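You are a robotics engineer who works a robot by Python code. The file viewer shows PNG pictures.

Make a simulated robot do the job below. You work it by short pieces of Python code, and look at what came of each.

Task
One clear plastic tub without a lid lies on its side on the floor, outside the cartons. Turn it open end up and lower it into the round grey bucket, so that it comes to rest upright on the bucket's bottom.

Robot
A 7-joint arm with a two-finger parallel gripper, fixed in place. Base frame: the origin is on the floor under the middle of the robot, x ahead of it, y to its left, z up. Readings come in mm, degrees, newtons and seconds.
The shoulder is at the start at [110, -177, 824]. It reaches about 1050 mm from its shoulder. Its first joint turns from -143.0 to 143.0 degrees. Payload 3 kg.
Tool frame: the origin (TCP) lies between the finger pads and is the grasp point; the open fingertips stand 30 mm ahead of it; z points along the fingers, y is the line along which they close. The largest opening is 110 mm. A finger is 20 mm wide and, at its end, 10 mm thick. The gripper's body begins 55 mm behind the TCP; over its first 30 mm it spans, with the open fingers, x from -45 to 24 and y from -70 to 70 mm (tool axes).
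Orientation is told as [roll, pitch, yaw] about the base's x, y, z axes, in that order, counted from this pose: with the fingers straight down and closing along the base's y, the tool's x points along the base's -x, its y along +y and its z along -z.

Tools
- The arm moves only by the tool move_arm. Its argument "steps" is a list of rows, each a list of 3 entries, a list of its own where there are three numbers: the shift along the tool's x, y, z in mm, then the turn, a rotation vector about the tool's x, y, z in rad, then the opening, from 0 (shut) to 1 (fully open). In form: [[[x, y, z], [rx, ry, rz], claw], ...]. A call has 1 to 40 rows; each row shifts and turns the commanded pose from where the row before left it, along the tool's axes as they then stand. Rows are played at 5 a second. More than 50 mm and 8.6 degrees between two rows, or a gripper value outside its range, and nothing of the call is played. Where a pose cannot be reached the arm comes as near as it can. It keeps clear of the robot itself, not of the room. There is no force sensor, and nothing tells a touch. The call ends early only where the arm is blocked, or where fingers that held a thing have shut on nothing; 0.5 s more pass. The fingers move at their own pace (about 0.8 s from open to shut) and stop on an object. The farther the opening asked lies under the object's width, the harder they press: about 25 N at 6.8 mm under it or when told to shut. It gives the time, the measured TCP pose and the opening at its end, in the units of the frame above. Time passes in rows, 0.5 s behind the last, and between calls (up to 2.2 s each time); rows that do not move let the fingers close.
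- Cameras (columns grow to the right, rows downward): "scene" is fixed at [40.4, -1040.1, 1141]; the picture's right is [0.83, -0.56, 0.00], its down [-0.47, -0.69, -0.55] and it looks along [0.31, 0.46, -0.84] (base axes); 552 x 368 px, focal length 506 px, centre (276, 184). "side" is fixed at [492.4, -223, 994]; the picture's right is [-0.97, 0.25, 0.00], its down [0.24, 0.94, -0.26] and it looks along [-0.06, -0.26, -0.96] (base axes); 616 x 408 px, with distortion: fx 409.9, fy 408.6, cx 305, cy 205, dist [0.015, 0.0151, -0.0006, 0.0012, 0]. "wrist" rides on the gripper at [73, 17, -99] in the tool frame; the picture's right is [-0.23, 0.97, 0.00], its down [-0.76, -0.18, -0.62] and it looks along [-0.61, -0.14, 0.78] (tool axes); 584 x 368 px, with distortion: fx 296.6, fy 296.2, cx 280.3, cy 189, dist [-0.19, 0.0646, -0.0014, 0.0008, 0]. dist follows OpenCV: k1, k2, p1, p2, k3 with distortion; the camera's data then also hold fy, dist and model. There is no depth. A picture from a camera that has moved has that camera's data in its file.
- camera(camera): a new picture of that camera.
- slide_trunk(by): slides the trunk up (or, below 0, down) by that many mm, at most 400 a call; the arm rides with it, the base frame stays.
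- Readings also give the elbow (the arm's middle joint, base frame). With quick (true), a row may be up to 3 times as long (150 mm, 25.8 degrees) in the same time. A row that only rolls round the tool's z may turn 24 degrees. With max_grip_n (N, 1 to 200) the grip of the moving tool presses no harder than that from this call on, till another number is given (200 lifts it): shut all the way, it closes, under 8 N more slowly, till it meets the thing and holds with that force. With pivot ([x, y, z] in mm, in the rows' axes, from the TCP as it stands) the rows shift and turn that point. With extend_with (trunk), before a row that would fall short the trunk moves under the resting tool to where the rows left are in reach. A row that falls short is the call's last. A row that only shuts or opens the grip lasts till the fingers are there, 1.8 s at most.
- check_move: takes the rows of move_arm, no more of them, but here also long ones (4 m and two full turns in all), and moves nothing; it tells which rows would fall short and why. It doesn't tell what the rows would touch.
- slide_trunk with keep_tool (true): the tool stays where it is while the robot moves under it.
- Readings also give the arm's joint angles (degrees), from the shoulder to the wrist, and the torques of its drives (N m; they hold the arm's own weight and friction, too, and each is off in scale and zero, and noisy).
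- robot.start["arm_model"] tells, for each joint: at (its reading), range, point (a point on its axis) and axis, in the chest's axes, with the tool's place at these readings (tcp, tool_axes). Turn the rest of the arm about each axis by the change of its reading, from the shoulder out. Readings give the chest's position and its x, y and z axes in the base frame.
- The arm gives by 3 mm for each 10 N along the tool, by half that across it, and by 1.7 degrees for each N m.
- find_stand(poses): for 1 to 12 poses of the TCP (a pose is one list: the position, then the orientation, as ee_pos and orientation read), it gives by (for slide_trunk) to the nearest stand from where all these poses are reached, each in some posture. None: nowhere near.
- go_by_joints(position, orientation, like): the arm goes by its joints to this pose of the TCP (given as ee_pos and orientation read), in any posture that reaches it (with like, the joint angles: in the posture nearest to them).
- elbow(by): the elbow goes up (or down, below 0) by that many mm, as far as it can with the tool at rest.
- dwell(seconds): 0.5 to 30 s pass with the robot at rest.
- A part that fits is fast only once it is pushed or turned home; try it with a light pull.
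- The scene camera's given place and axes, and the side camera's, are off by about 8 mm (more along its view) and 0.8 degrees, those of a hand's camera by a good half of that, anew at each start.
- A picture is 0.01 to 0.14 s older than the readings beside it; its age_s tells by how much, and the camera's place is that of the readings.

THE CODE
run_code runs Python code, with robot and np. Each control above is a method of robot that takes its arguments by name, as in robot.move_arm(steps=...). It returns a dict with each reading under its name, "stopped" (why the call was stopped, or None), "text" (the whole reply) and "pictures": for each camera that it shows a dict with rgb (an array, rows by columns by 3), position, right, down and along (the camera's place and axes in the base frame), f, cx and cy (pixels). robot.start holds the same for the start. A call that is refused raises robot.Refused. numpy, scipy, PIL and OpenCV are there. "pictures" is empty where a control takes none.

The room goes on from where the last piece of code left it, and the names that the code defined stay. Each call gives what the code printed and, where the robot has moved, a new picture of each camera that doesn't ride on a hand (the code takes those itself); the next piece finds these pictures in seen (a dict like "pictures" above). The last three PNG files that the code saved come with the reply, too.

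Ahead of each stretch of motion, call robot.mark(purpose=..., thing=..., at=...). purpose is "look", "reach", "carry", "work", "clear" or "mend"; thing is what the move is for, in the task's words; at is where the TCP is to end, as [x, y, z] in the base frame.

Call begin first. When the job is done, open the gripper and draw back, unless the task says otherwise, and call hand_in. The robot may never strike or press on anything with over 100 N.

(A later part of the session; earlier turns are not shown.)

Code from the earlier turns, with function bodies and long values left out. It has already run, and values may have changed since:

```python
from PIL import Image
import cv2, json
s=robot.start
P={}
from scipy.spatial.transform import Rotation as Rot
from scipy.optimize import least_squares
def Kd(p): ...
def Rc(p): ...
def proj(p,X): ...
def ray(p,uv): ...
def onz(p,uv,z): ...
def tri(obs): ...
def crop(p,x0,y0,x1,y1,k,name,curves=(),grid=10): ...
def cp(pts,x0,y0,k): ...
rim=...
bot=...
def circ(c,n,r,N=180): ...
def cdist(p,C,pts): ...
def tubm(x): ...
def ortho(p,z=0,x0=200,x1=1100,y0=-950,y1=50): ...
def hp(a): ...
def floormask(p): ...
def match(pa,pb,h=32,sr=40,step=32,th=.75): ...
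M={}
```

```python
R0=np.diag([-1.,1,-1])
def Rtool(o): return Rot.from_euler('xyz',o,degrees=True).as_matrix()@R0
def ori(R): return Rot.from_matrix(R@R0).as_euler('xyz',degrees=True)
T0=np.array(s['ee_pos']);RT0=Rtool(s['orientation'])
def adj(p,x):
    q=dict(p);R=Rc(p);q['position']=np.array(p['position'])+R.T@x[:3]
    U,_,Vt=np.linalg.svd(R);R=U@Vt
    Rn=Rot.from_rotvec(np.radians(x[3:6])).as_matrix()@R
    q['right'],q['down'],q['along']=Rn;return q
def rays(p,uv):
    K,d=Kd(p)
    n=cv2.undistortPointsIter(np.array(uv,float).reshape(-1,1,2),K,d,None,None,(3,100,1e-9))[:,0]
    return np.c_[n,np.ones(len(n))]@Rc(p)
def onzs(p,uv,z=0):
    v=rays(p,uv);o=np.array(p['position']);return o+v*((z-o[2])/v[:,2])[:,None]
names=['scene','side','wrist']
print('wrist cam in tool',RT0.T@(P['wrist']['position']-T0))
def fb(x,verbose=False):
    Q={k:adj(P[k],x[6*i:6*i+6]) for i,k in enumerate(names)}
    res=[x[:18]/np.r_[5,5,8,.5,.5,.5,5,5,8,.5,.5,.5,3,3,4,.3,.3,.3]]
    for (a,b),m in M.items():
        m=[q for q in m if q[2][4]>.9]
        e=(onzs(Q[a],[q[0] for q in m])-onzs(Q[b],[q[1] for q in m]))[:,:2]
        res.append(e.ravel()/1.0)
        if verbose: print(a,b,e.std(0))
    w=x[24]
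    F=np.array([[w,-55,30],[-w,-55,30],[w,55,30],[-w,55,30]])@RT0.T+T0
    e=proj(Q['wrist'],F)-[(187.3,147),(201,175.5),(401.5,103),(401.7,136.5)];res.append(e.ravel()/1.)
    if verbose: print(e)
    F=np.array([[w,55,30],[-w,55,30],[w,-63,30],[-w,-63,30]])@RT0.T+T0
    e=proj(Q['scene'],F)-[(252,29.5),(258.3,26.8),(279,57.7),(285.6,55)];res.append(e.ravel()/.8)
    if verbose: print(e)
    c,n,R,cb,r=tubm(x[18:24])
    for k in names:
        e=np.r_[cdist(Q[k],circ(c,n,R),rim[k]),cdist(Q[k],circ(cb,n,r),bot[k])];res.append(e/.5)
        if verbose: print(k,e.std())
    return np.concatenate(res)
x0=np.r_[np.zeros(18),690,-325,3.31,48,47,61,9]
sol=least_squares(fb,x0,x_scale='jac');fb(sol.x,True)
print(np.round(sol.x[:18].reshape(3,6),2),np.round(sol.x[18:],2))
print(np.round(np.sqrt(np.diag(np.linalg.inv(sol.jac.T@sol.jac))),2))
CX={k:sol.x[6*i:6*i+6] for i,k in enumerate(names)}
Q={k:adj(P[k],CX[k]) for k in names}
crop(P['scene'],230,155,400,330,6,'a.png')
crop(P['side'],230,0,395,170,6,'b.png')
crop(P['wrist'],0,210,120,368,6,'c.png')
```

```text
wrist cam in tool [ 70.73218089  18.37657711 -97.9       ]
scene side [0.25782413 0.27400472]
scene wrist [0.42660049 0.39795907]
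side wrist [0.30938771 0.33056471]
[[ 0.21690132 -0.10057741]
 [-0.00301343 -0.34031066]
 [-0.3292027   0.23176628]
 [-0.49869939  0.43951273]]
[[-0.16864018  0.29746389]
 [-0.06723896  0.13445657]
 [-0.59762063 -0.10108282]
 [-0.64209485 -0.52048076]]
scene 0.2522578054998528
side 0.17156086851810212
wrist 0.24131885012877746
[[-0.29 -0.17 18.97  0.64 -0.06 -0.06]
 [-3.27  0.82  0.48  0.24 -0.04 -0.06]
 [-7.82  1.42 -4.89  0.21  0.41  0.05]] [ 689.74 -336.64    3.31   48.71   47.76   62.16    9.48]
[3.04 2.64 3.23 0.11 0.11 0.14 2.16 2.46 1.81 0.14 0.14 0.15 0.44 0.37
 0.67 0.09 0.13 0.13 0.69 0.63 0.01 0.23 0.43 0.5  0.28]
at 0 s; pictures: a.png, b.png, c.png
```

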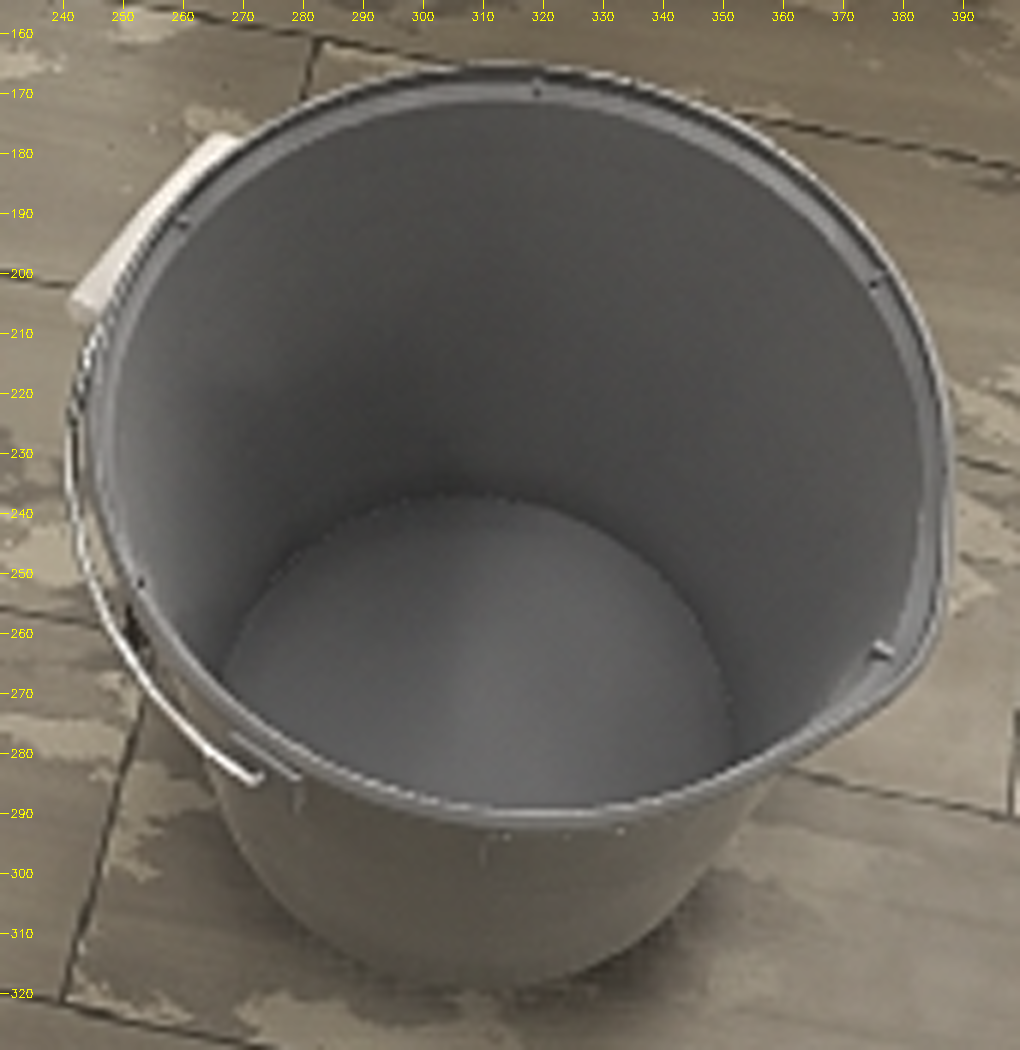

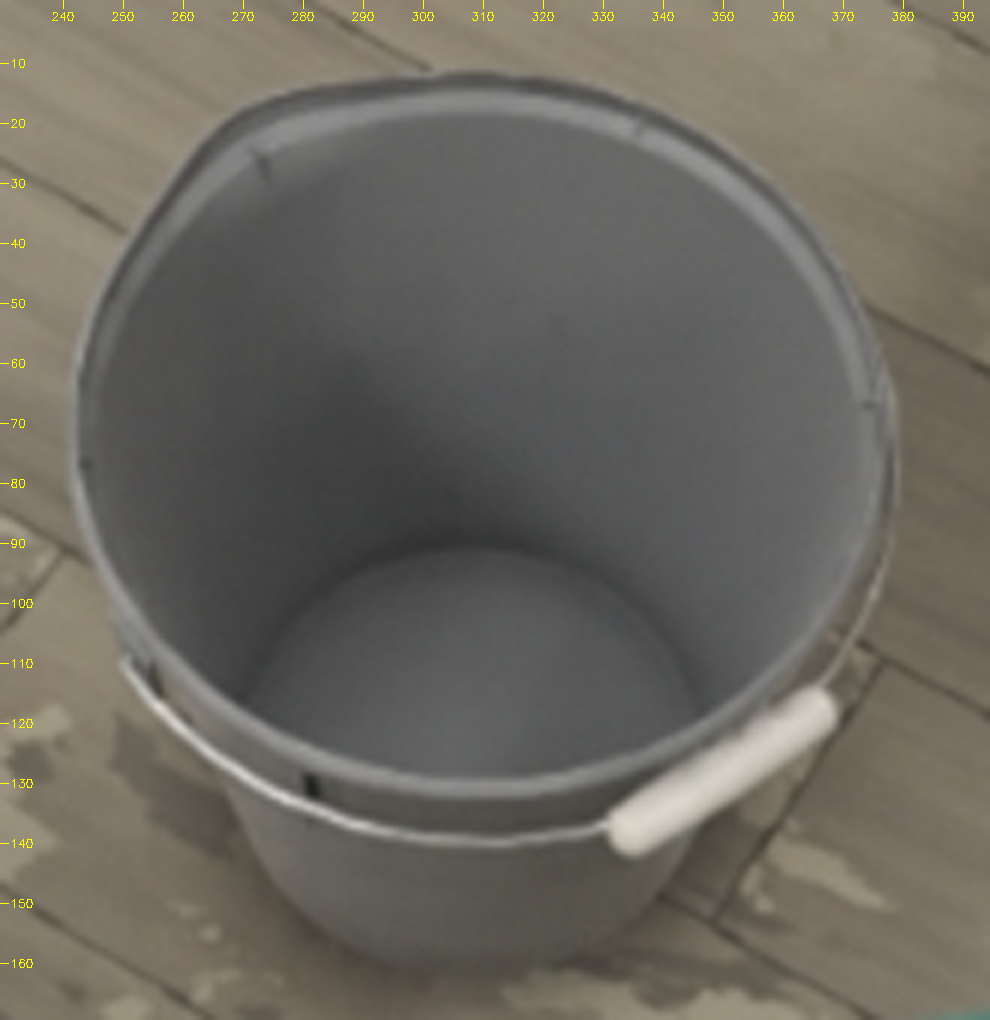

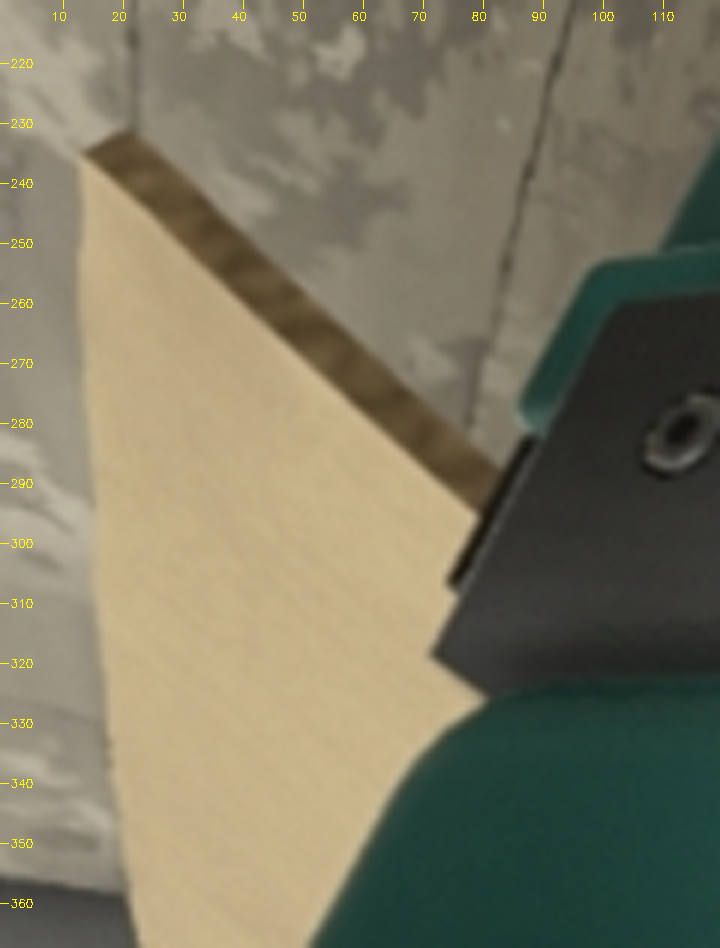

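```python
brim={'scene':cp([(510,62),(400,74),(300,108),(215,170),(140,255),(100,350),(97,450),(125,560),(190,665),(290,755),(400,797),(520,812),(650,800),(620,74),(730,113),(830,190),(905,295),(943,400)],230,155,6),
'side':cp([(480,72),(600,88),(700,132),(790,210),(860,320),(886,440),(860,560),(790,660),(690,738),(590,775),(480,788),(350,767),(230,710),(140,622),(85,510),(73,420)],230,0,6)}
bbot={'scene':cp([(230,650),(270,578),(340,522),(400,500),(470,493),(560,508),(640,553),(700,625),(735,720)],230,155,6),
'side':cp([(252,690),(290,622),(360,570),(420,551),(480,546),(560,560),(630,600),(680,660),(698,700)],230,0,6)}
bout={'scene':cp([(235,840),(290,917),(370,968),(470,990),(570,975),(650,935),(705,875)],230,155,6),
'side':cp([(275,885),(330,938),(400,968),(480,975),(560,960),(630,920),(670,875)],230,0,6)}
BK={}
for nm,D,z in(('rim',brim,260),('bot',bbot,5),('out',bout,0)):
    f=lambda x:np.concatenate([cdist(Q[k],circ(x[:3],[0,0,1],x[3]),D[k]) for k in D])
    s_=least_squares(f,[370,-690,z,120]);print(nm,np.round(s_.x,1),s_.fun.std());BK[nm]=s_.x
print('flap corner',tri([(Q['scene'],(317.3,78.6)),(Q['side'],(234,220.5)),(Q['wrist'],(13,235))]))
print('carton foot',onz(Q['wrist'],(299,151),0),onz(Q['side'],(201.5,336),0))
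crop(P['side'],0,180,260,408,4,'a.png',grid=20)
crop(P['scene'],290,0,552,180,4,'b.png',grid=20)
crop(P['wrist'],220,130,440,260,5,'c.png',grid=20)
```

```text
rim [ 369.2 -689.3  263.1  136.5] 0.6005526056676225
bot [ 368.1 -691.1    5.5  102.4] 0.2558466967182464
out [ 368.8 -691.5    3.8  104.8] 0.18515471979635478
flap corner (array([ 576.87176312, -408.89722355,  297.03509806]), [array([-0.6,  0.2]), array([-0.6, -0.3]), array([0.4, 0.4])])
carton foot [ 740.48540278 -240.90477168    0.        ] [ 738.20667605 -237.0051697     0.        ]
at 0 s; pictures: a.png, b.png, c.png
```

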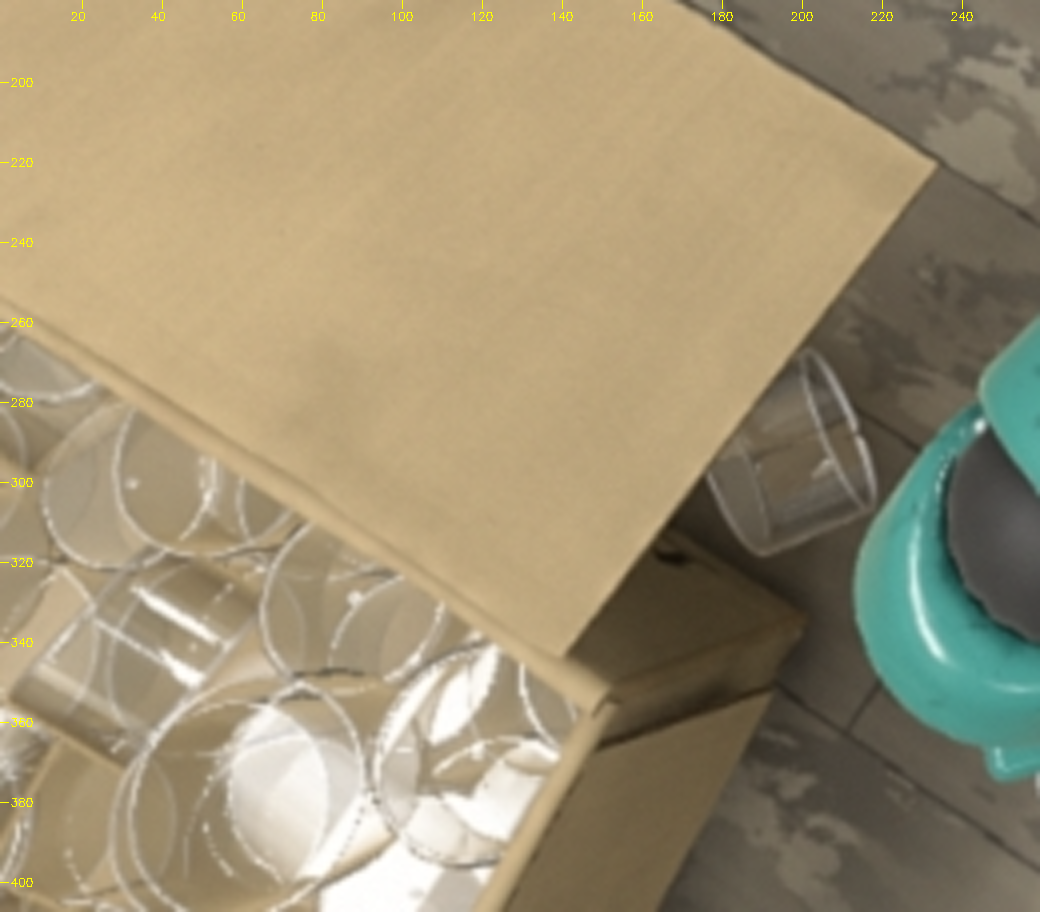

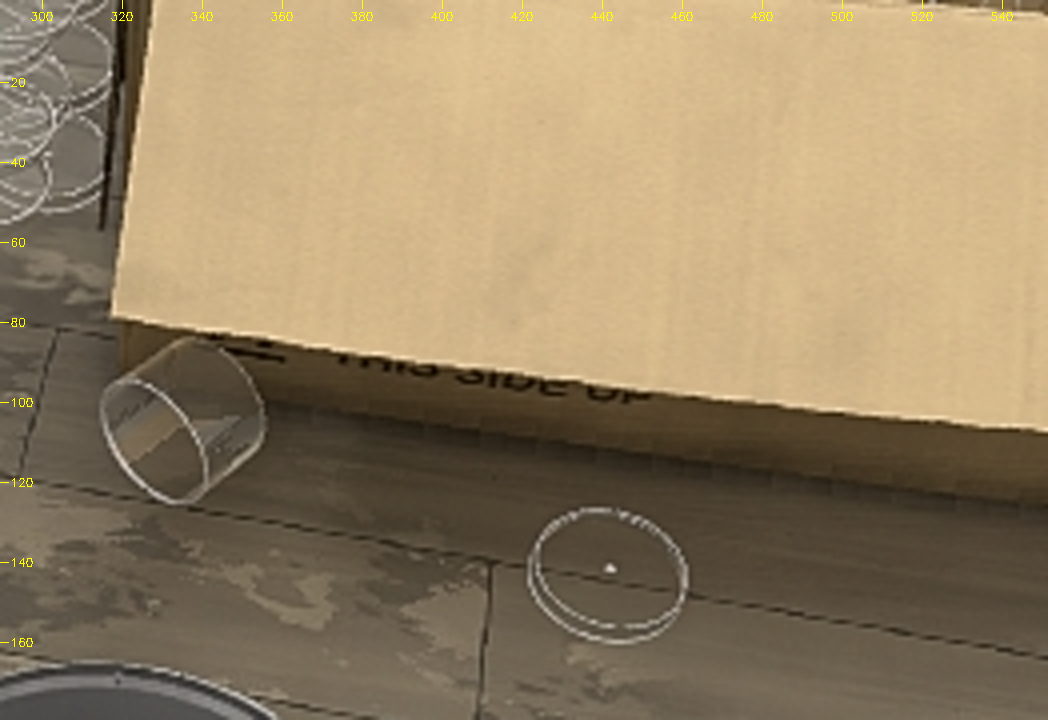

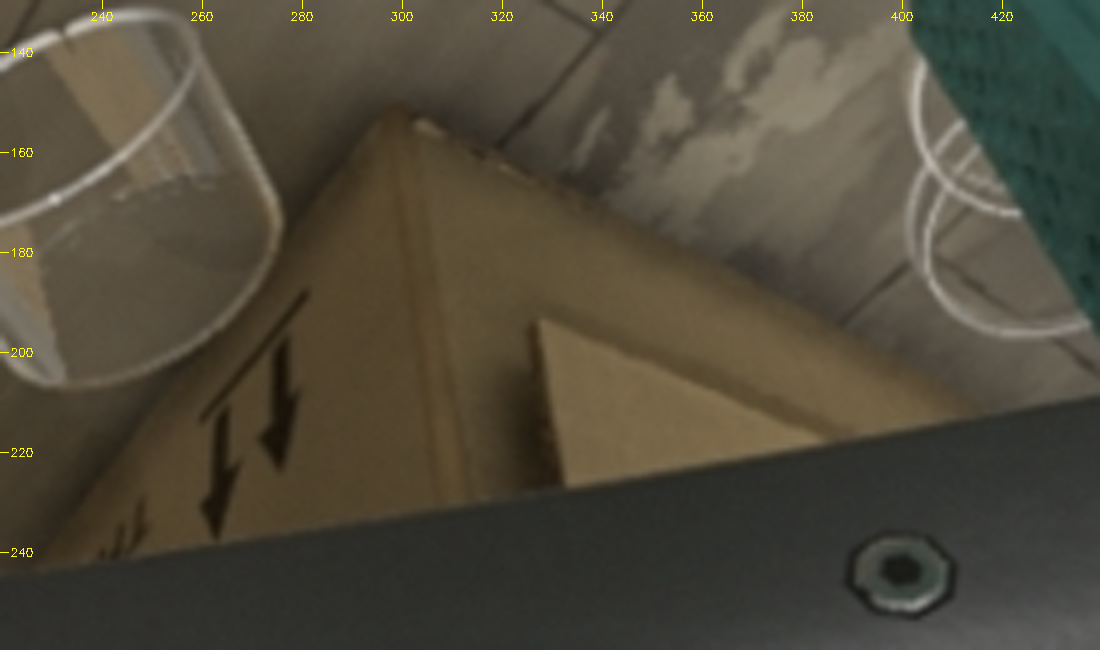

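```python
am=s['arm_model'];print(robot.camera(camera='scene')['text'])
def rx(a): c,s_=np.cos(a),np.sin(a);return np.array([[1,0,0],[0,c,-s_],[0,s_,c]])
def ry(a): c,s_=np.cos(a),np.sin(a);return np.array([[c,0,s_],[0,1,0],[-s_,0,c]])
def rz(a): c,s_=np.cos(a),np.sin(a);return np.array([[c,-s_,0],[s_,c,0],[0,0,1]])
# axes in each link's frame, from the given model
q0=np.array(am['at']);R=np.eye(3);LA=[]
for i in range(7):
    a=np.array(am['axis'][i]);m=np.linalg.norm(a);a=a/m
    LA.append(R.T@a);R=Rot.from_rotvec(a*m*np.radians(q0[i])).as_matrix()@R
print(np.round(LA,3));print(np.round(R.T@np.array(am['tool_axes']).T,3))
LA=np.round(LA);RTL=np.round(R.T@np.array(am['tool_axes']).T)
chain=[(0,85),(1,65),(1,65),(1,65),(2,65),(2,65),(3,65),(3,65),(3,65),(3,65),(4,60),(5,65),(5,65),(5,60),(6,135)]
RF=[(rx,ry,rz)[int(np.argmax(abs(a)))] for a in LA];SG=[a.sum() for a in LA]
def fk(q,dz=0,jac=False):
    p=np.array([110,-177,824.+dz]);R=np.eye(3);pts=[p];ax=[]
    Rs=[RF[j](SG[j]*np.radians(q[j])) for j in range(7)]
    for j,L in chain:
        ax.append((j,R@LA[j],p));R=R@Rs[j];p=p-R[:,2]*L;pts.append(p)
    if jac:
        J=np.zeros((6,7))
        for j,a,o in ax: J[:3,j]+=np.cross(a,p-o);J[3:,j]+=a
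        return p,R@RTL,np.array(pts),J
    return p,R@RTL,np.array(pts)
p,R,pts=fk(q0);print(p,ori(R));print(np.round(pts))
# stack
print('stack top',tri([(Q['scene'],(175.5,122.5)),(Q['side'],(409,267))]))
print('carton top',[np.round(onz(Q['side'],(152,353),z)) for z in (300,330,360)],[np.round(onz(Q['side'],(141,343.5),z)) for z in (300,330,360)])
print('carton foot line',onz(Q['wrist'],(228,241),0),onz(Q['scene'],(550,125),0),onz(Q['wrist'],(415,211),0))
print(robot.check_move(steps=[[[0,0,50],[0,0,0],1]]))
```

```text
taken
[[ 0.001 -0.002 -1.   ]
 [-0.    -1.     0.002]
 [-1.     0.    -0.002]
 [-0.    -1.     0.002]
 [ 0.001 -0.002 -1.   ]
 [-0.    -1.     0.002]
 [ 0.001 -0.002 -1.   ]]
[[-1.     0.     0.001]
 [-0.     1.    -0.002]
 [-0.001 -0.002 -1.   ]]
[ 566.5216288  -218.92689855  305.79948013] [-0.04097292 -0.0346454   0.03556832]
[[ 110. -177.  824.]
 [ 110. -177.  739.]
 [ 119. -175.  675.]
 [ 136. -171.  612.]
 [ 161. -166.  552.]
 [ 190. -197.  503.]
 [ 212. -255.  482.]
 [ 257. -301.  475.]
 [ 317. -325.  483.]
 [ 378. -323.  505.]
 [ 428. -295.  535.]
 [ 475. -270.  564.]
 [ 530. -239.  551.]
 [ 566. -219.  501.]
 [ 566. -219.  441.]
 [ 567. -219.  306.]]
stack top (array([ 279.07170865, -261.17952182,  197.46754963]), [array([-0.1, -0. ]), array([-0.1, -0. ])])
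carton top [array([ 746., -227.,  300.]), array([ 735., -227.,  330.]), array([ 724., -227.,  360.])] [array([ 761., -246.,  300.]), array([ 749., -245.,  330.]), array([ 738., -244.,  360.])]
carton foot line [ 920.47903891 -425.99327919    0.        ] [1212.2671551  -704.83950383    0.        ] [922.4178995  -45.37529717   0.        ]
{'stopped': None, 'text': 'every row is in reach', 'every row is in reach': '', 'pictures': {}}
at 0 s; pictures: scene, side
```

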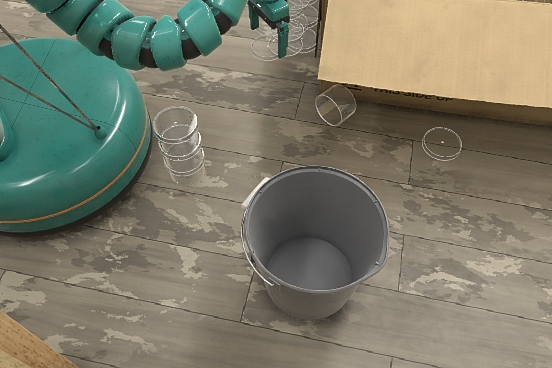

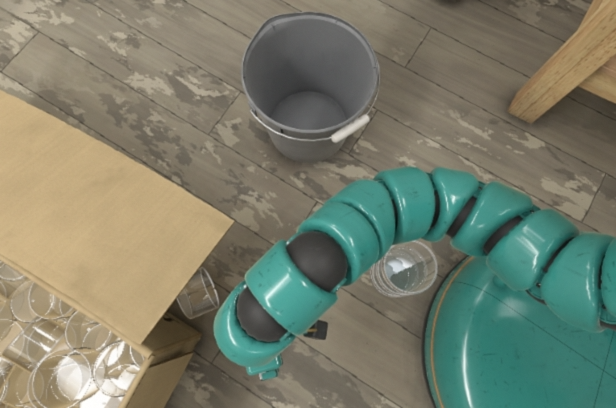

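```python
LIM=np.array(am['range'])
BC=np.array([368.6,-690.5])
def box(x0,x1,y0,y1,z0,z1,n=(3,5,3)):
    return np.array([[x,y,z] for x in np.linspace(x0,x1,n[0]) for y in np.linspace(y0,y1,n[1]) for z in np.linspace(z0,z1,n[2])])
HAND=np.vstack([box(-45,24,-72,72,-85,-55),box(-45,35,-68,68,-115,-85),box(-10,10,55,68,-55,30,(2,2,4)),box(-10,10,-68,-55,-55,30,(2,2,4)),box(55,100,-3,42,-135,-88,(3,3,3))])
fa=np.array([577,-409,297.]);fv=np.array([748,-245,325.])-fa;fl=np.linalg.norm(fv);fv/=fl;fu=np.array([.695,-.719,0]);fn=np.cross(fu,fv)
def sd(X):
    d={}
    d['floor']=X[:,2]
    Y=X-fa;u=Y@fu;v=Y@fv;w=Y@fn
    d['flap']=np.sqrt((u-np.clip(u,0,800))**2+(v-np.clip(v,0,fl))**2+w*w)-3
    Y=X-[739,-235,0];u=Y@fu;v=Y@np.array([.719,.695,0])
    d['carton']=np.sqrt((u-np.clip(u,-10,800))**2+(v-np.clip(v,0,500))**2+np.maximum(X[:,2]-330,0)**2)
    d['stack']=np.hypot(np.maximum(np.hypot(X[:,0]-279,X[:,1]+261)-54,0),np.maximum(X[:,2]-203,0))
    r=np.hypot(*(X[:,:2]-BC).T);a=np.array([102.,5]);b=np.array([130.,263]);Z=np.c_[r,X[:,2]]
    t=np.clip((Z-a)@(b-a)/((b-a)@(b-a)),0,1);d['bucket']=np.minimum(np.linalg.norm(Z-a-t[:,None]*(b-a),axis=1),np.hypot(r-150,X[:,2]-245)-18)
    d['base']=np.hypot(np.maximum(np.hypot(X[:,0],X[:,1])-280,0),np.maximum(X[:,2]-220,0))
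    return d
def clear(q,dz=0):
    p,R,pts=fk(q,dz)
    A=np.vstack([pts[1:-1],(pts[1:-2]+pts[2:-1])/2]);rad=np.r_[np.linspace(60,48,14),np.linspace(60,48,13)]
    X=np.vstack([A,HAND@R.T+p]);rad=np.r_[rad,np.zeros(len(HAND))]
    return {k:int((v-rad).min()) for k,v in sd(X).items()}
def ik(p,R,q,dz=0,it=60):
    q=np.array(q,float)
    for _ in range(it):
        pp,RR,_,J=fk(q,dz,True);e=np.r_[p-pp,200*Rot.from_matrix(R@RR.T).as_rotvec()]
        if np.linalg.norm(e)<.05:break
        J[3:]*=200;free=np.ones(7,bool)
        for _ in range(4):
            Jf=J*free;dq=np.degrees(Jf.T@np.linalg.solve(Jf@Jf.T+100*np.eye(6),e))
            bad=((q<=LIM[:,0]+1e-6)&(dq<0))|((q>=LIM[:,1]-1e-6)&(dq>0))
            if not bad.any():break
            free&=~bad
        q=np.clip(q+dq*min(1,10/abs(dq).max()),LIM[:,0],LIM[:,1])
    return q,np.linalg.norm(e)
tc,tn,tR,tcb,tr=tubm(sol.x[18:24]);print(tc,tn,tcb)
def grasp(a,up=1,depth=15):
    h=-np.r_[tn[:2],0];h/=np.linalg.norm(h);a=np.radians(a)
    z=h*np.cos(a)-np.array([0,0,1])*np.sin(a);x=up*(h*np.sin(a)+np.array([0,0,1])*np.cos(a))
    return tc+h*depth,np.c_[x,np.cross(z,x),z]
rng=np.random.default_rng(0)
def sols(p,R,dz,n=40):
    out=[]
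    for _ in range(n):
        q,e=ik(p,R,rng.uniform(LIM[:,0],LIM[:,1])*[.5,1,1,1,1,1,1],dz)
        if e<.1 and all(abs(q-o).max()>15 for o in out): out.append(q)
    return sorted(out,key=lambda q:q[0])
for dz in (0,-60,-125):
    p,R=grasp(18);print('dz',dz,p,ori(R))
    for q in sols(p,R,dz): print(np.round(q),clear(q,dz))
```

```text
[ 689.74008192 -336.64091551   49.69979629] [-0.98541293 -0.16950167  0.01518349] [ 750.99298867 -326.10475351   48.75599582]
dz 0 [ 704.52297999 -334.09809726   49.69979629] [   0.           72.         -170.24001726]
dz -60 [ 704.52297999 -334.09809726   49.69979629] [   0.           72.         -170.24001726]
[-133.   -8.    8.   -8.   83.   13. -118.] {'floor': 23, 'flap': 111, 'carton': 29, 'stack': -26, 'bucket': 142, 'base': 58}
[-105.   -8.   18.   -3. -110.  -13.   48.] {'floor': 23, 'flap': 111, 'carton': 29, 'stack': -4, 'bucket': 134, 'base': 88}
[-25.   9.  21.  -1. 159. -17.  47.] {'floor': 23, 'flap': 111, 'carton': 29, 'stack': 8, 'bucket': 142, 'base': 97}
[ -21.    8.   20.    2.  -23.   15. -130.] {'floor': 23, 'flap': 111, 'carton': 29, 'stack': -2, 'bucket': 140, 'base': 85}
[-10.  17.  18.  -9. 144. -22.  30.] {'floor': 23, 'flap': 111, 'carton': 29, 'stack': 61, 'bucket': 137, 'base': 181}
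[  -5.    8.   15.    6.  -39.   13. -126.] {'floor': 23, 'flap': 111, 'carton': 29, 'stack': -15, 'bucket': 137, 'base': 71}
[ 12.  21.   9. -13. 138. -23.  15.] {'floor': 23, 'flap': 105, 'carton': 29, 'stack': 82, 'bucket': 122, 'base': 225}
[ 12.   8.   8.   8. 120. -12.  60.] {'floor': 23, 'flap': 111, 'carton': 29, 'stack': -24, 'bucket': 139, 'base': 61}
[  16.    8.    6.    8.  -64.   12. -119.] {'floor': 23, 'flap': 111, 'carton': 29, 'stack': -25, 'bucket': 139, 'base': 59}
[  26.   21.    2.  -13.  -43.   22. -171.] {'floor': 23, 'flap': 102, 'carton': 29, 'stack': 86, 'bucket': 113, 'base': 233}
[  36.    8.   -3.    9.  -86.   13. -117.] {'floor': 23, 'flap': 111, 'carton': 29, 'stack': -29, 'bucket': 142, 'base': 55}
[ 37.   8.  -3.   9.  92. -13.  63.] {'floor': 23, 'flap': 111, 'carton': 29, 'stack': -28, 'bucket': 142, 'base': 55}
[  52.    8.  -10.    8. -101.   13. -120.] {'floor': 23, 'flap': 111, 'carton': 29, 'stack': -24, 'bucket': 142, 'base': 61}
[ 60.   8. -13.   7.  74. -13.  58.] {'floor': 23, 'flap': 111, 'carton': 29, 'stack': -20, 'bucket': 141, 'base': 67}
[ 74.  13. -18.  -5. 103. -12.  19.] {'floor': 23, 'flap': 111, 'carton': 29, 'stack': 41, 'bucket': 106, 'base': 155}
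dz -125 [ 704.52297999 -334.09809726   49.69979629] [   0.           72.         -170.24001726]
[-141.   -5.    5.  -16. -114.  -14.   92.] {'floor': 23, 'flap': 111, 'carton': 29, 'stack': -53, 'bucket': 156, 'base': -23}
[-141.   -5.    5.  -16.   66.   14.  -88.] {'floor': 23, 'flap': 111, 'carton': 29, 'stack': -53, 'bucket': 156, 'base': -23}
[ -98.   -1.   25.  -12.   27.   18. -106.] {'floor': 23, 'flap': 111, 'carton': 29, 'stack': -44, 'bucket': 158, 'base': 8}
[-88. -17.  28.  10. -62. -11.   2.] {'floor': 23, 'flap': 111, 'carton': 29, 'stack': 57, 'bucket': 80, 'base': 154}
[-78. -13.  29.   8. -85.  -9.  14.] {'floor': 23, 'flap': 111, 'carton': 29, 'stack': 35, 'bucket': 92, 'base': 120}
[ -72.  -10.   30.    8. -103.   -8.   25.] {'floor': 23, 'flap': 111, 'carton': 29, 'stack': 23, 'bucket': 102, 'base': 99}
[ -67.   -8.   30.    7.   61.    8. -146.] {'floor': 23, 'flap': 111, 'carton': 29, 'stack': 11, 'bucket': 109, 'base': 83}
[ -57.   -5.   30.    7.   36.    8. -133.] {'floor': 23, 'flap': 111, 'carton': 29, 'stack': -5, 'bucket': 120, 'base': 61}
[ -55.   10.   32.  -10.  -15.   22. -125.] {'floor': 23, 'flap': 111, 'carton': 29, 'stack': 13, 'bucket': 156, 'base': 73}
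[-19.   3.  23.  11. 149.  -8.  74.] {'floor': 23, 'flap': 111, 'carton': 29, 'stack': -37, 'bucket': 133, 'base': 24}
[ -8.  24.  23. -17. 129. -25.  17.] {'floor': 23, 'flap': 98, 'carton': 29, 'stack': 87, 'bucket': 127, 'base': 209}
[ 10.   5.  11.  15. -80.  10. -87.] {'floor': 23, 'flap': 111, 'carton': 29, 'stack': -53, 'bucket': 144, 'base': -5}
[ 22.   5.   4.  16.  84. -12.  95.] {'floor': 23, 'flap': 111, 'carton': 29, 'stack': -53, 'bucket': 150, 'base': -16}
[  33.    5.   -2.   16. -109.   13.  -86.] {'floor': 23, 'flap': 111, 'carton': 29, 'stack': -53, 'bucket': 154, 'base': -22}
[ 43.   5.  -7.  16.  62. -15.  91.] {'floor': 23, 'flap': 111, 'carton': 29, 'stack': -53, 'bucket': 157, 'base': -22}
[ 71.  23. -23. -15. 143. -17.  -4.] {'floor': 23, 'flap': 111, 'carton': 29, 'stack': 87, 'bucket': 81, 'base': 211}
[ 81.   1. -25.  12.  28. -18.  74.] {'floor': 23, 'flap': 111, 'carton': 29, 'stack': -46, 'bucket': 158, 'base': 7}
[  98.   15.  -29.   -9.  -73.   10. -172.] {'floor': 23, 'flap': 111, 'carton': 29, 'stack': 45, 'bucket': 86, 'base': 135}
[ 99.  14. -29.  -9. 103.  -9.  10.] {'floor': 23, 'flap': 111, 'carton': 29, 'stack': 42, 'bucket': 88, 'base': 129}
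at 0 s; pictures: none, as the robot has not moved
```

```python
crop(P['side'],200,270,350,400,7,'a.png',curves=[(HAND@RT0.T+T0,(255,0,0))])
pg,Rg=grasp(15,1,18);pp=pg-Rg[:,2]*80
print(pg,pp,ori(Rg))
def jline(qa,qb,dz,n=15,pr=False):
    m={}
    for t in np.linspace(0,1,n):
        q=qa+(qb-qa)*t;c=clear(q,dz)
        if pr: p,R,_=fk(q,dz);print(np.round(p),np.round(R[:,2],2),c)
        for k in c:m[k]=min(m.get(k,999),c[k])
    return m
for dz in (-60,-90,-120):
    print('dz',dz)
    for j1,j3 in ((-10,22),(10,12),(30,0),(50,-12)):
        qg,e=ik(pg,Rg,[j1,23,j3,-15,138,-24,15],dz);qp,e2=ik(pp,Rg,qg,dz)
        print(np.round(qg),round(e,1),clear(qg,dz));print('  pre',np.round(qp),round(e2,1),jline(q0,qp,dz))
def place(yaw,a=15,off=32,z=50):
    # yaw: direction toward which the wrist leans
    d=np.array([np.cos(np.radians(yaw)),np.sin(np.radians(yaw)),0]);a=np.radians(a);U=np.array([0,0,1.])
    zt=-U*np.cos(a)-d*np.sin(a);xt=d*np.cos(a)-U*np.sin(a);R=np.c_[xt,np.cross(zt,xt),zt]
    return np.r_[BC,z]-d*off-R[:,1]*3,R
for dz in (-60,-90,-120):
  for yaw in (-60,0,60,120,180,240):
    p,R=place(yaw);print('dz',dz,'yaw',yaw)
    for q in sols(p,R,dz,8)[:4]: print('   ',np.round(q),clear(q,dz)['bucket'])
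```

```text
[ 707.4795596  -333.58953361   49.69979629] [ 631.32391676 -346.68912729   70.4053199 ] [   0.           75.         -170.24001726]
dz -60
[ -2.  17.  14.  -9. 144. -23.  26.] 0.0 {'floor': 20, 'flap': 116, 'carton': 26, 'stack': 57, 'bucket': 136, 'base': 180}
  pre [-11.  20.  24. -16. 136. -29.  19.] 0.0 {'floor': 41, 'flap': -50, 'carton': 9, 'stack': 37, 'bucket': 37, 'base': 153}
[ 11.  19.   9. -11. 139. -23.  18.] 0.0 {'floor': 20, 'flap': 116, 'carton': 26, 'stack': 71, 'bucket': 127, 'base': 208}
  pre [ -3.  21.  21. -17. 132. -29.  14.] 0.0 {'floor': 41, 'flap': -46, 'carton': 17, 'stack': 43, 'bucket': 22, 'base': 153}
[ 29.  20.   1. -11. 136. -22.  10.] 0.0 {'floor': 20, 'flap': 113, 'carton': 26, 'stack': 78, 'bucket': 114, 'base': 222}
  pre [ -1.  21.  21. -17. 132. -29.  13.] 0.0 {'floor': 41, 'flap': -45, 'carton': 20, 'stack': 45, 'bucket': 19, 'base': 153}
[ 48.  18.  -8. -10. 131. -19.   8.] 0.0 {'floor': 20, 'flap': 116, 'carton': 26, 'stack': 70, 'bucket': 102, 'base': 210}
  pre [ 65.  22. -13. -17. 132. -22.  -8.] 0.0 {'floor': 41, 'flap': -39, 'carton': 44, 'stack': 60, 'bucket': -16, 'base': 149}
dz -90
[ -5.  20.  18. -13. 139. -25.  22.] 0.0 {'floor': 20, 'flap': 115, 'carton': 26, 'stack': 72, 'bucket': 134, 'base': 203}
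  pre [-24.  20.  31. -17. 134. -30.  23.] 0.0 {'floor': 41, 'flap': -43, 'carton': 3, 'stack': 32, 'bucket': 43, 'base': 124}
[  9.  22.  12. -15. 137. -25.  13.] 0.0 {'floor': 20, 'flap': 101, 'carton': 26, 'stack': 83, 'bucket': 123, 'base': 228}
  pre [-23.  20.  31. -17. 134. -30.  23.] 0.0 {'floor': 41, 'flap': -43, 'carton': 5, 'stack': 32, 'bucket': 41, 'base': 124}
[ 28.  23.   1. -15. 138. -24.   5.] 0.0 {'floor': 20, 'flap': 96, 'carton': 26, 'stack': 89, 'bucket': 109, 'base': 240}
  pre [-23.  20.  31. -17. 134. -30.  23.] 0.0 {'floor': 41, 'flap': -43, 'carton': 5, 'stack': 32, 'bucket': 41, 'base': 124}
[ 49.  22. -10. -14. 138. -21.   1.] 0.0 {'floor': 20, 'flap': 111, 'carton': 26, 'stack': 86, 'bucket': 94, 'base': 233}
  pre [ 85.  22. -24. -17. 133. -19. -10.] 0.0 {'floor': 41, 'flap': -37, 'carton': 47, 'stack': 58, 'bucket': -22, 'base': 117}
dz -120
[ -8.  23.  22. -16. 133. -26.  19.] 0.0 {'floor': 20, 'flap': 106, 'carton': 26, 'stack': 79, 'bucket': 132, 'base': 200}
  pre [-36.  19.  36. -17. 135. -30.  30.] 4.6 {'floor': 37, 'flap': -44, 'carton': 0, 'stack': 25, 'bucket': 54, 'base': 96}
[  2.  24.  17. -17. 132. -26.  13.] 0.0 {'floor': 20, 'flap': 95, 'carton': 26, 'stack': 87, 'bucket': 124, 'base': 215}
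  pre [-36.  19.  36. -17. 135. -30.  30.] 4.6 {'floor': 37, 'flap': -44, 'carton': 0, 'stack': 25, 'bucket': 54, 'base': 96}
[ 51.  24. -12. -17. 143. -22.  -2.] 0.0 {'floor': 20, 'flap': 100, 'carton': 26, 'stack': 93, 'bucket': 90, 'base': 227}
  pre [ 99.  21. -31. -17. 134. -17. -10.] 0.0 {'floor': 41, 'flap': -43, 'carton': 52, 'stack': 41, 'bucket': -17, 'base': 87}
[ 51.  24. -12. -17. 143. -22.  -2.] 0.0 {'floor': 20, 'flap': 100, 'carton': 26, 'stack': 93, 'bucket': 90, 'base': 227}
  pre [ 99.  21. -31. -17. 134. -17. -10.] 0.0 {'floor': 41, 'flap': -43, 'carton': 52, 'stack': 41, 'bucket': -17, 'base': 87}
dz -60 yaw -60
dz -60 yaw 0
    [ 39.  20.  12.   1.  -1. -25. 119.] 11
    [ 63.  25.  -2.  -6. 164.  20. -50.] 11
    [ 82.  20. -13.   1. -26. -25. 131.] 11
dz -60 yaw 60
    [-80. -19.  23.   1. 138. -20.  81.] 11
    [ 22.  17.  22.   3.  15. -21.  57.] 11
    [ 42.  14.  12.  10.   4. -26.  63.] 11
    [ 63.  27.  -2. -12. 153.  10. -97.] 11
dz -60 yaw 120
    [  43.   27.   14.  -11. -162.    8.  154.] 11
    [ 72.  12.  -6.  13.  -8. -25.  -5.] 2
    [ 91.  13. -17.  10. -25. -23.  -6.] 9
dz -60 yaw 180
    [-141.  -15.  -17.   -7.   38.   24.  107.] 11
    [-80. -18.  20.  -2.  -9.  21. 116.] 11
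    [  33.   21.   20.   -3. -144.   19.   91.] 11
    [ 39.  24.  17.  -6.  33. -17. -92.] 11
dz -60 yaw 240
    [-121.  -23.   -4.    3. -164.  -23. -135.] 11
    [-101.  -21.    8.   -1.    5.   25.   53.] 11
    [  52.   21.    9.    1. -160.   26.   46.] 11
    [  79.   21.   -8.    1.    5.  -25. -127.] 11
dz -90 yaw -60
    [ 43.  21.  13.   2.  10. -30. 172.] 11
dz -90 yaw 0
    [ 75.  16. -10.  10. 154.  32. -60.] 11
    [ 91.  18. -19.   4. -34. -29. 128.] 11
    [ 93.  19. -20.   3. 147.  28. -50.] 11
dz -90 yaw 60
    [-76. -23.  26.   5. 142. -19.  87.] 11
    [  14.   19.   27.   -1. -164.   20. -128.] 11
    [  51.   30.    7.  -14.  154.    9. -102.] 11
    [  81.   13.  -14.   12.  145.   28. -122.] 2
dz -90 yaw 120
    [-64. -14.  30.  -3. 139. -20.   5.] 11
    [ 25.  12.  25.   9.  39. -24.  -2.] 7
    [ 81.  12. -12.  14. 162.  27. 172.] -5
dz -90 yaw 180
    [ 24.  16.  25.   3.  47. -25. -79.] 11
    [ 58.  29.   6. -13.  27. -11. -93.] 11
    [ 87.  28. -14. -11.  18. -12. -73.] 11
    [101.  14. -21.   8. 164.  26. 112.] 11
dz -90 yaw 240
    [  38.   20.   17.    2. -152.   28.   44.] 11
    [  54.   27.    8.   -7. -164.   20.   41.] 11
    [  93.   20.  -16.    2.   -3.  -27. -122.] 11
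dz -120 yaw -60
    [ 47.  28.  11.  -7.   0. -23. 171.] 11
    [ 93.  20. -19.   3. 163.  32.   4.] 11
dz -120 yaw 0
    [ 42.  29.  13. -10. 164.  18. -57.] 11
    [ 46.  15.  10.  13.   1. -35. 119.] 1
    [ 88.  16. -19.   9. -38. -33. 121.] 11
dz -120 yaw 60
    [ -68.  -14.   31.   -4.  -55.   26. -111.] 11
    [   8.   19.   31.   -1. -162.   21. -131.] 11
    [ 11.  14.  30.   6.  28. -25.  58.] 11
    [ 80.  31. -15. -14. 156.  11. -90.] 11
dz -120 yaw 120
    [  8.  12.  33.   5.  49. -23.  -9.] 10
    [ 40.  31.  19. -15.   6.  -6. -23.] 11
    [ 41.  11.  17.  15.  28. -28.   3.] -11
    [ 70.  12.  -5.  17.  -7. -30.  -6.] -19
dz -120 yaw 180
    [  19.   15.   29.    5. -128.   26.  105.] 11
    [ 22.  14.  28.   7.  52. -27. -72.] 11
    [ 41.  13.  19.  12.  41. -29. -63.] -2
    [  73.   31.   -5.  -15. -151.   10.   92.] 11
dz -120 yaw 240
    [-141.  -17.  -18.   -8. -146.  -33. -128.] 11
    [  31.   19.   22.    4.   34.  -31. -134.] 11
    [  38.   27.   18.   -6.   18.  -23. -143.] 11
    [  91.   27.  -16.   -7.   10.  -21. -123.] 11
at 0 s; pictures: a.png
```

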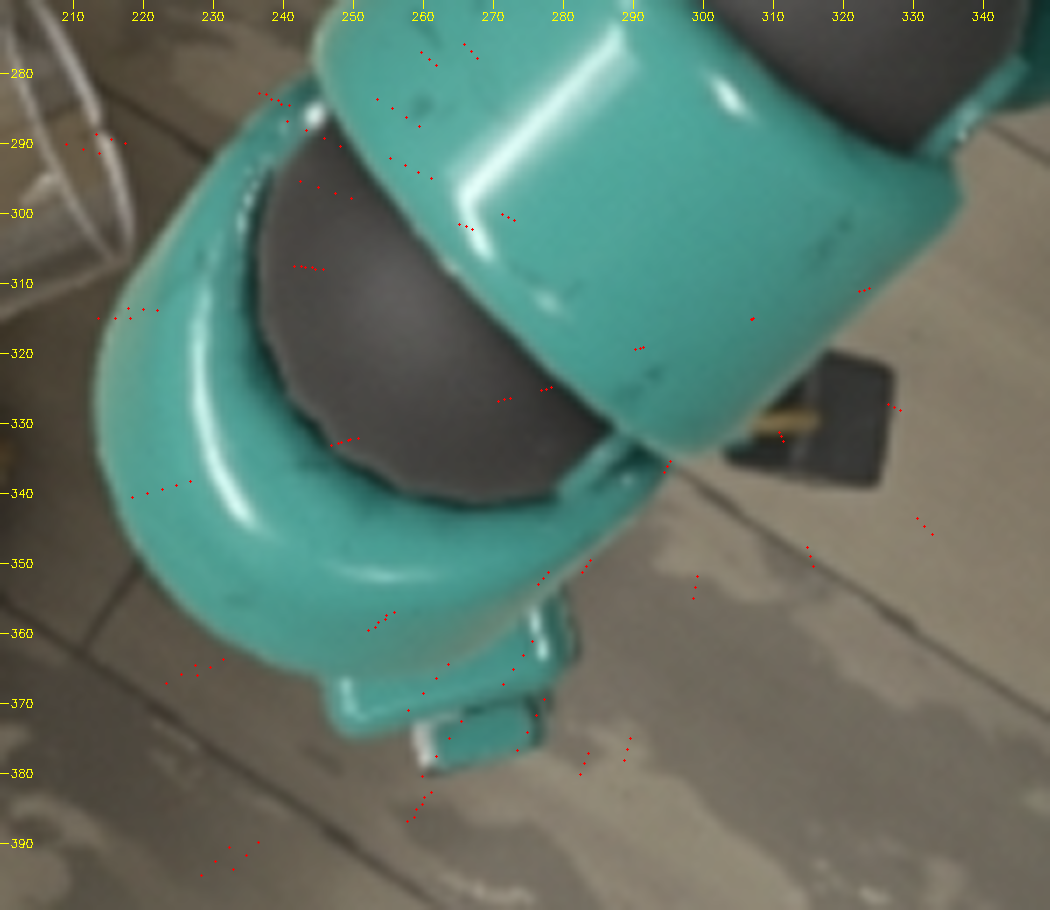

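```python
import time
from scipy.optimize import minimize
HAND=np.vstack([box(-45,24,-72,72,-85,-55,(2,3,2)),box(-45,35,-68,68,-115,-115,(2,3,1)),box(-10,10,55,68,-55,30,(2,2,3)),box(-10,10,-68,-55,-55,30,(2,2,3)),box(58,96,2,38,-130,-88,(2,2,2))])
RAD=np.r_[np.linspace(58,48,14),np.linspace(58,48,13),np.zeros(len(HAND))]
tmid=(tc+tcb)/2
def cl(q,dz,tub=True):
    p,R,pts=fk(q,dz)
    X=np.vstack([pts[1:-1],(pts[1:-2]+pts[2:-1])/2,HAND@R.T+p]);d=sd(X)
    if tub:
        Y=X-tmid;u=Y@tn;d['tub']=np.hypot(np.maximum(abs(u)-31,0),np.maximum(np.linalg.norm(Y-u[:,None]*tn,axis=1)-49,0))
    return np.array([(v-RAD).min() for v in d.values()]),p,R
KEY=list(sd(np.zeros((1,3))).keys())+['tub']
W=np.array([1,3,2,4,1,3,1.])
def resid(x,show=False):
    q1=x[:7];dz=x[7];C=[];Ps=[]
    for t in np.linspace(0,1,11)[1:]:
        c,p,R=cl(q0+(q1-q0)*t,dz);C.append(c);Ps.append(p)
    C=np.array(C)
    ang=np.degrees(Rot.from_matrix(Rg@R.T).as_rotvec())
    if show: print(np.round(x),'p',np.round(p),'ang',np.round(ang),dict(zip(KEY,C.min(0).astype(int).tolist())))
    return np.r_[np.maximum(50-C,0).ravel()*1.,(p-pp)*.1,ang*.3]
t0=time.time();res=[]
for k in range(24):
    dz=rng.uniform(-100,0)
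    q,e=ik(pp+[-60,50,80],Rg,rng.uniform(LIM[:,0],LIM[:,1])*[.7,1,1,1,1,1,1],dz)
    lo=np.r_[LIM[:,0]+1,-125];hi=np.r_[LIM[:,1]-1,30]
    r=least_squares(resid,np.clip(np.r_[q,dz],lo+.1,hi-.1),bounds=(lo,hi),x_scale=np.r_[1/W,5],max_nfev=40)
    res.append((r.cost,r.x))
    if time.time()-t0>50:break
for c,x in sorted(res,key=lambda r:r[0]): print(round(c),end=' ');resid(x,True)
```

```text
30 [-72. -16.  33.  15. -26.  -8. -41.   4.] p [ 616. -329.  110.] ang [  5. -19.   5.] {'floor': 62, 'flap': 49, 'carton': 70, 'stack': 49, 'bucket': 124, 'base': 151, 'tub': 49}
33 [-72. -17.  34.  16. -21.  -9. -43.   2.] p [ 620. -325.  121.] ang [  6. -18.   6.] {'floor': 59, 'flap': 49, 'carton': 73, 'stack': 49, 'bucket': 133, 'base': 150, 'tub': 49}
34 [ -25.   -8.   35.   19.   51.   -1. -151.  -46.] p [ 588. -345.  115.] ang [  1. -16.   3.] {'floor': 49, 'flap': 49, 'carton': 48, 'stack': 49, 'bucket': 97, 'base': 143, 'tub': 49}
34 [ -25.   -8.   35.   19.   51.   -1. -151.  -46.] p [ 588. -345.  115.] ang [  1. -16.   3.] {'floor': 49, 'flap': 49, 'carton': 48, 'stack': 49, 'bucket': 97, 'base': 143, 'tub': 49}
34 [ -25.   -8.   35.   19.   51.   -0. -151.  -46.] p [ 588. -345.  115.] ang [  1. -16.   3.] {'floor': 49, 'flap': 49, 'carton': 48, 'stack': 49, 'bucket': 97, 'base': 143, 'tub': 49}
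34 [-76. -16.  31.  15. -28.  -9. -41.  23.] p [ 620. -326.  121.] ang [  8. -17.   4.] {'floor': 69, 'flap': 49, 'carton': 69, 'stack': 49, 'bucket': 132, 'base': 148, 'tub': 49}
34 [ -0.  -3.  25.  19. 101.  -8. 124. -37.] p [ 582. -357.  112.] ang [  2. -16.  -1.] {'floor': 86, 'flap': 49, 'carton': 49, 'stack': 50, 'bucket': 78, 'base': 87, 'tub': 49}
36 [ -14.   -6.   35.   21.   64.   -5. -171.  -69.] p [ 589. -352.  107.] ang [  2. -20.   5.] {'floor': 49, 'flap': 49, 'carton': 48, 'stack': 49, 'bucket': 101, 'base': 121, 'tub': 54}
43 [ -3.  -3.  25.  20.  95.  -8. 128. -16.] p [ 582. -328.  124.] ang [  4. -17.  -4.] {'floor': 98, 'flap': 49, 'carton': 49, 'stack': 49, 'bucket': 100, 'base': 101, 'tub': 50}
62 [ 65.  -3. -21.  22.  14. -24.  84.  19.] p [ 592. -311.  143.] ang [  9. -19.  -5.] {'floor': 63, 'flap': 49, 'carton': 105, 'stack': 49, 'bucket': 128, 'base': 49, 'tub': 63}
99 [   1.   -4.   23.   28.   31.  -15. -160.  -43.] p [ 583. -271.  137.] ang [  0. -26.  10.] {'floor': 86, 'flap': 49, 'carton': 54, 'stack': 48, 'bucket': 172, 'base': 62, 'tub': 80}
547 [-101.    3.   34.  -13.   78.  -16. -130.   27.] p [ 535. -413.  121.] ang [-29. -42.  83.] {'floor': 42, 'flap': 46, 'carton': 49, 'stack': 131, 'bucket': 98, 'base': 182, 'tub': 52}
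3872 [  69.   16.  -32.  -16. -140.  -38.  -42.   18.] p [ 586. -361.  231.] ang [18.  9. 68.] {'floor': 32, 'flap': -4, 'carton': 106, 'stack': 36, 'bucket': 11, 'base': 138, 'tub': 112}
3904 [  69.   19.  -31.  -16. -116.  -30.  -75.   30.] p [ 519. -436.  151.] ang [ 41. -35.  61.] {'floor': 37, 'flap': 0, 'carton': 94, 'stack': 47, 'bucket': 19, 'base': 174, 'tub': 135}
5456 [ 79.  18. -28. -13.  39.  25. 158.  20.] p [ 586. -533.  166.] ang [-12.   1.  76.] {'floor': 38, 'flap': -1, 'carton': 34, 'stack': 107, 'bucket': 26, 'base': 201, 'tub': 99}
5770 [  52.   -1.  -15.   25. -121.    6. -165.  -11.] p [ 578. -533.  358.] ang [81. -2. 35.] {'floor': 219, 'flap': -2, 'carton': 81, 'stack': 43, 'bucket': 56, 'base': 39, 'tub': 131}
7368 [135.   1.  35.  -9. -10. -37. -91.  -5.] p [191. 236. 445.] ang [12. 39. 16.] {'floor': 126, 'flap': 27, 'carton': 197, 'stack': 199, 'bucket': 2, 'base': 0, 'tub': 198}
8193 [  66.   35.  -34.    3.   32.  -37. -150. -111.] p [ 670. -224.  402.] ang [-17. -86.  13.] {'floor': 171, 'flap': 0, 'carton': 0, 'stack': 96, 'bucket': 163, 'base': 106, 'tub': 96}
8518 [113.  16. -35. -15. 101. -20.  42. -96.] p [ 653. -248.  223.] ang [-45.  12. -12.] {'floor': 43, 'flap': -24, 'carton': 48, 'stack': 29, 'bucket': -15, 'base': 94, 'tub': 35}
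8539 [ -28.   18.   33.  -16.  -56.   35. -156.  -76.] p [ 605. -304.  113.] ang [  0.   7. -18.] {'floor': 73, 'flap': -2, 'carton': 30, 'stack': 46, 'bucket': 11, 'base': 143, 'tub': 26}
8609 [111.  15. -33. -14. 106. -20.  55. -95.] p [ 670. -280.  221.] ang [-60.  11.  -6.] {'floor': 47, 'flap': -26, 'carton': 54, 'stack': 29, 'bucket': -17, 'base': 93, 'tub': 32}
8836 [ -5.  -5.  33.  26. -83.   6. -92. -78.] p [ 596. -194.  185.] ang [ 52.  11. -34.] {'floor': 116, 'flap': -1, 'carton': 40, 'stack': 40, 'bucket': 148, 'base': 97, 'tub': 96}
8862 [ -24.   -8.   27.   19. -112.   -6.   -5.  -17.] p [ 570. -311.  144.] ang [-2. -2.  2.] {'floor': 113, 'flap': 1, 'carton': 71, 'stack': -2, 'bucket': 125, 'base': 107, 'tub': 94}
11203 [  68.   21.  -28.  -16. -162.  -18.  -26.    1.] p [ 677. -323.  117.] ang [ -4. -14.  30.] {'floor': 22, 'flap': 4, 'carton': 31, 'stack': 95, 'bucket': -16, 'base': 192, 'tub': 22}
at 0 s; pictures: none, as the robot has not moved
```

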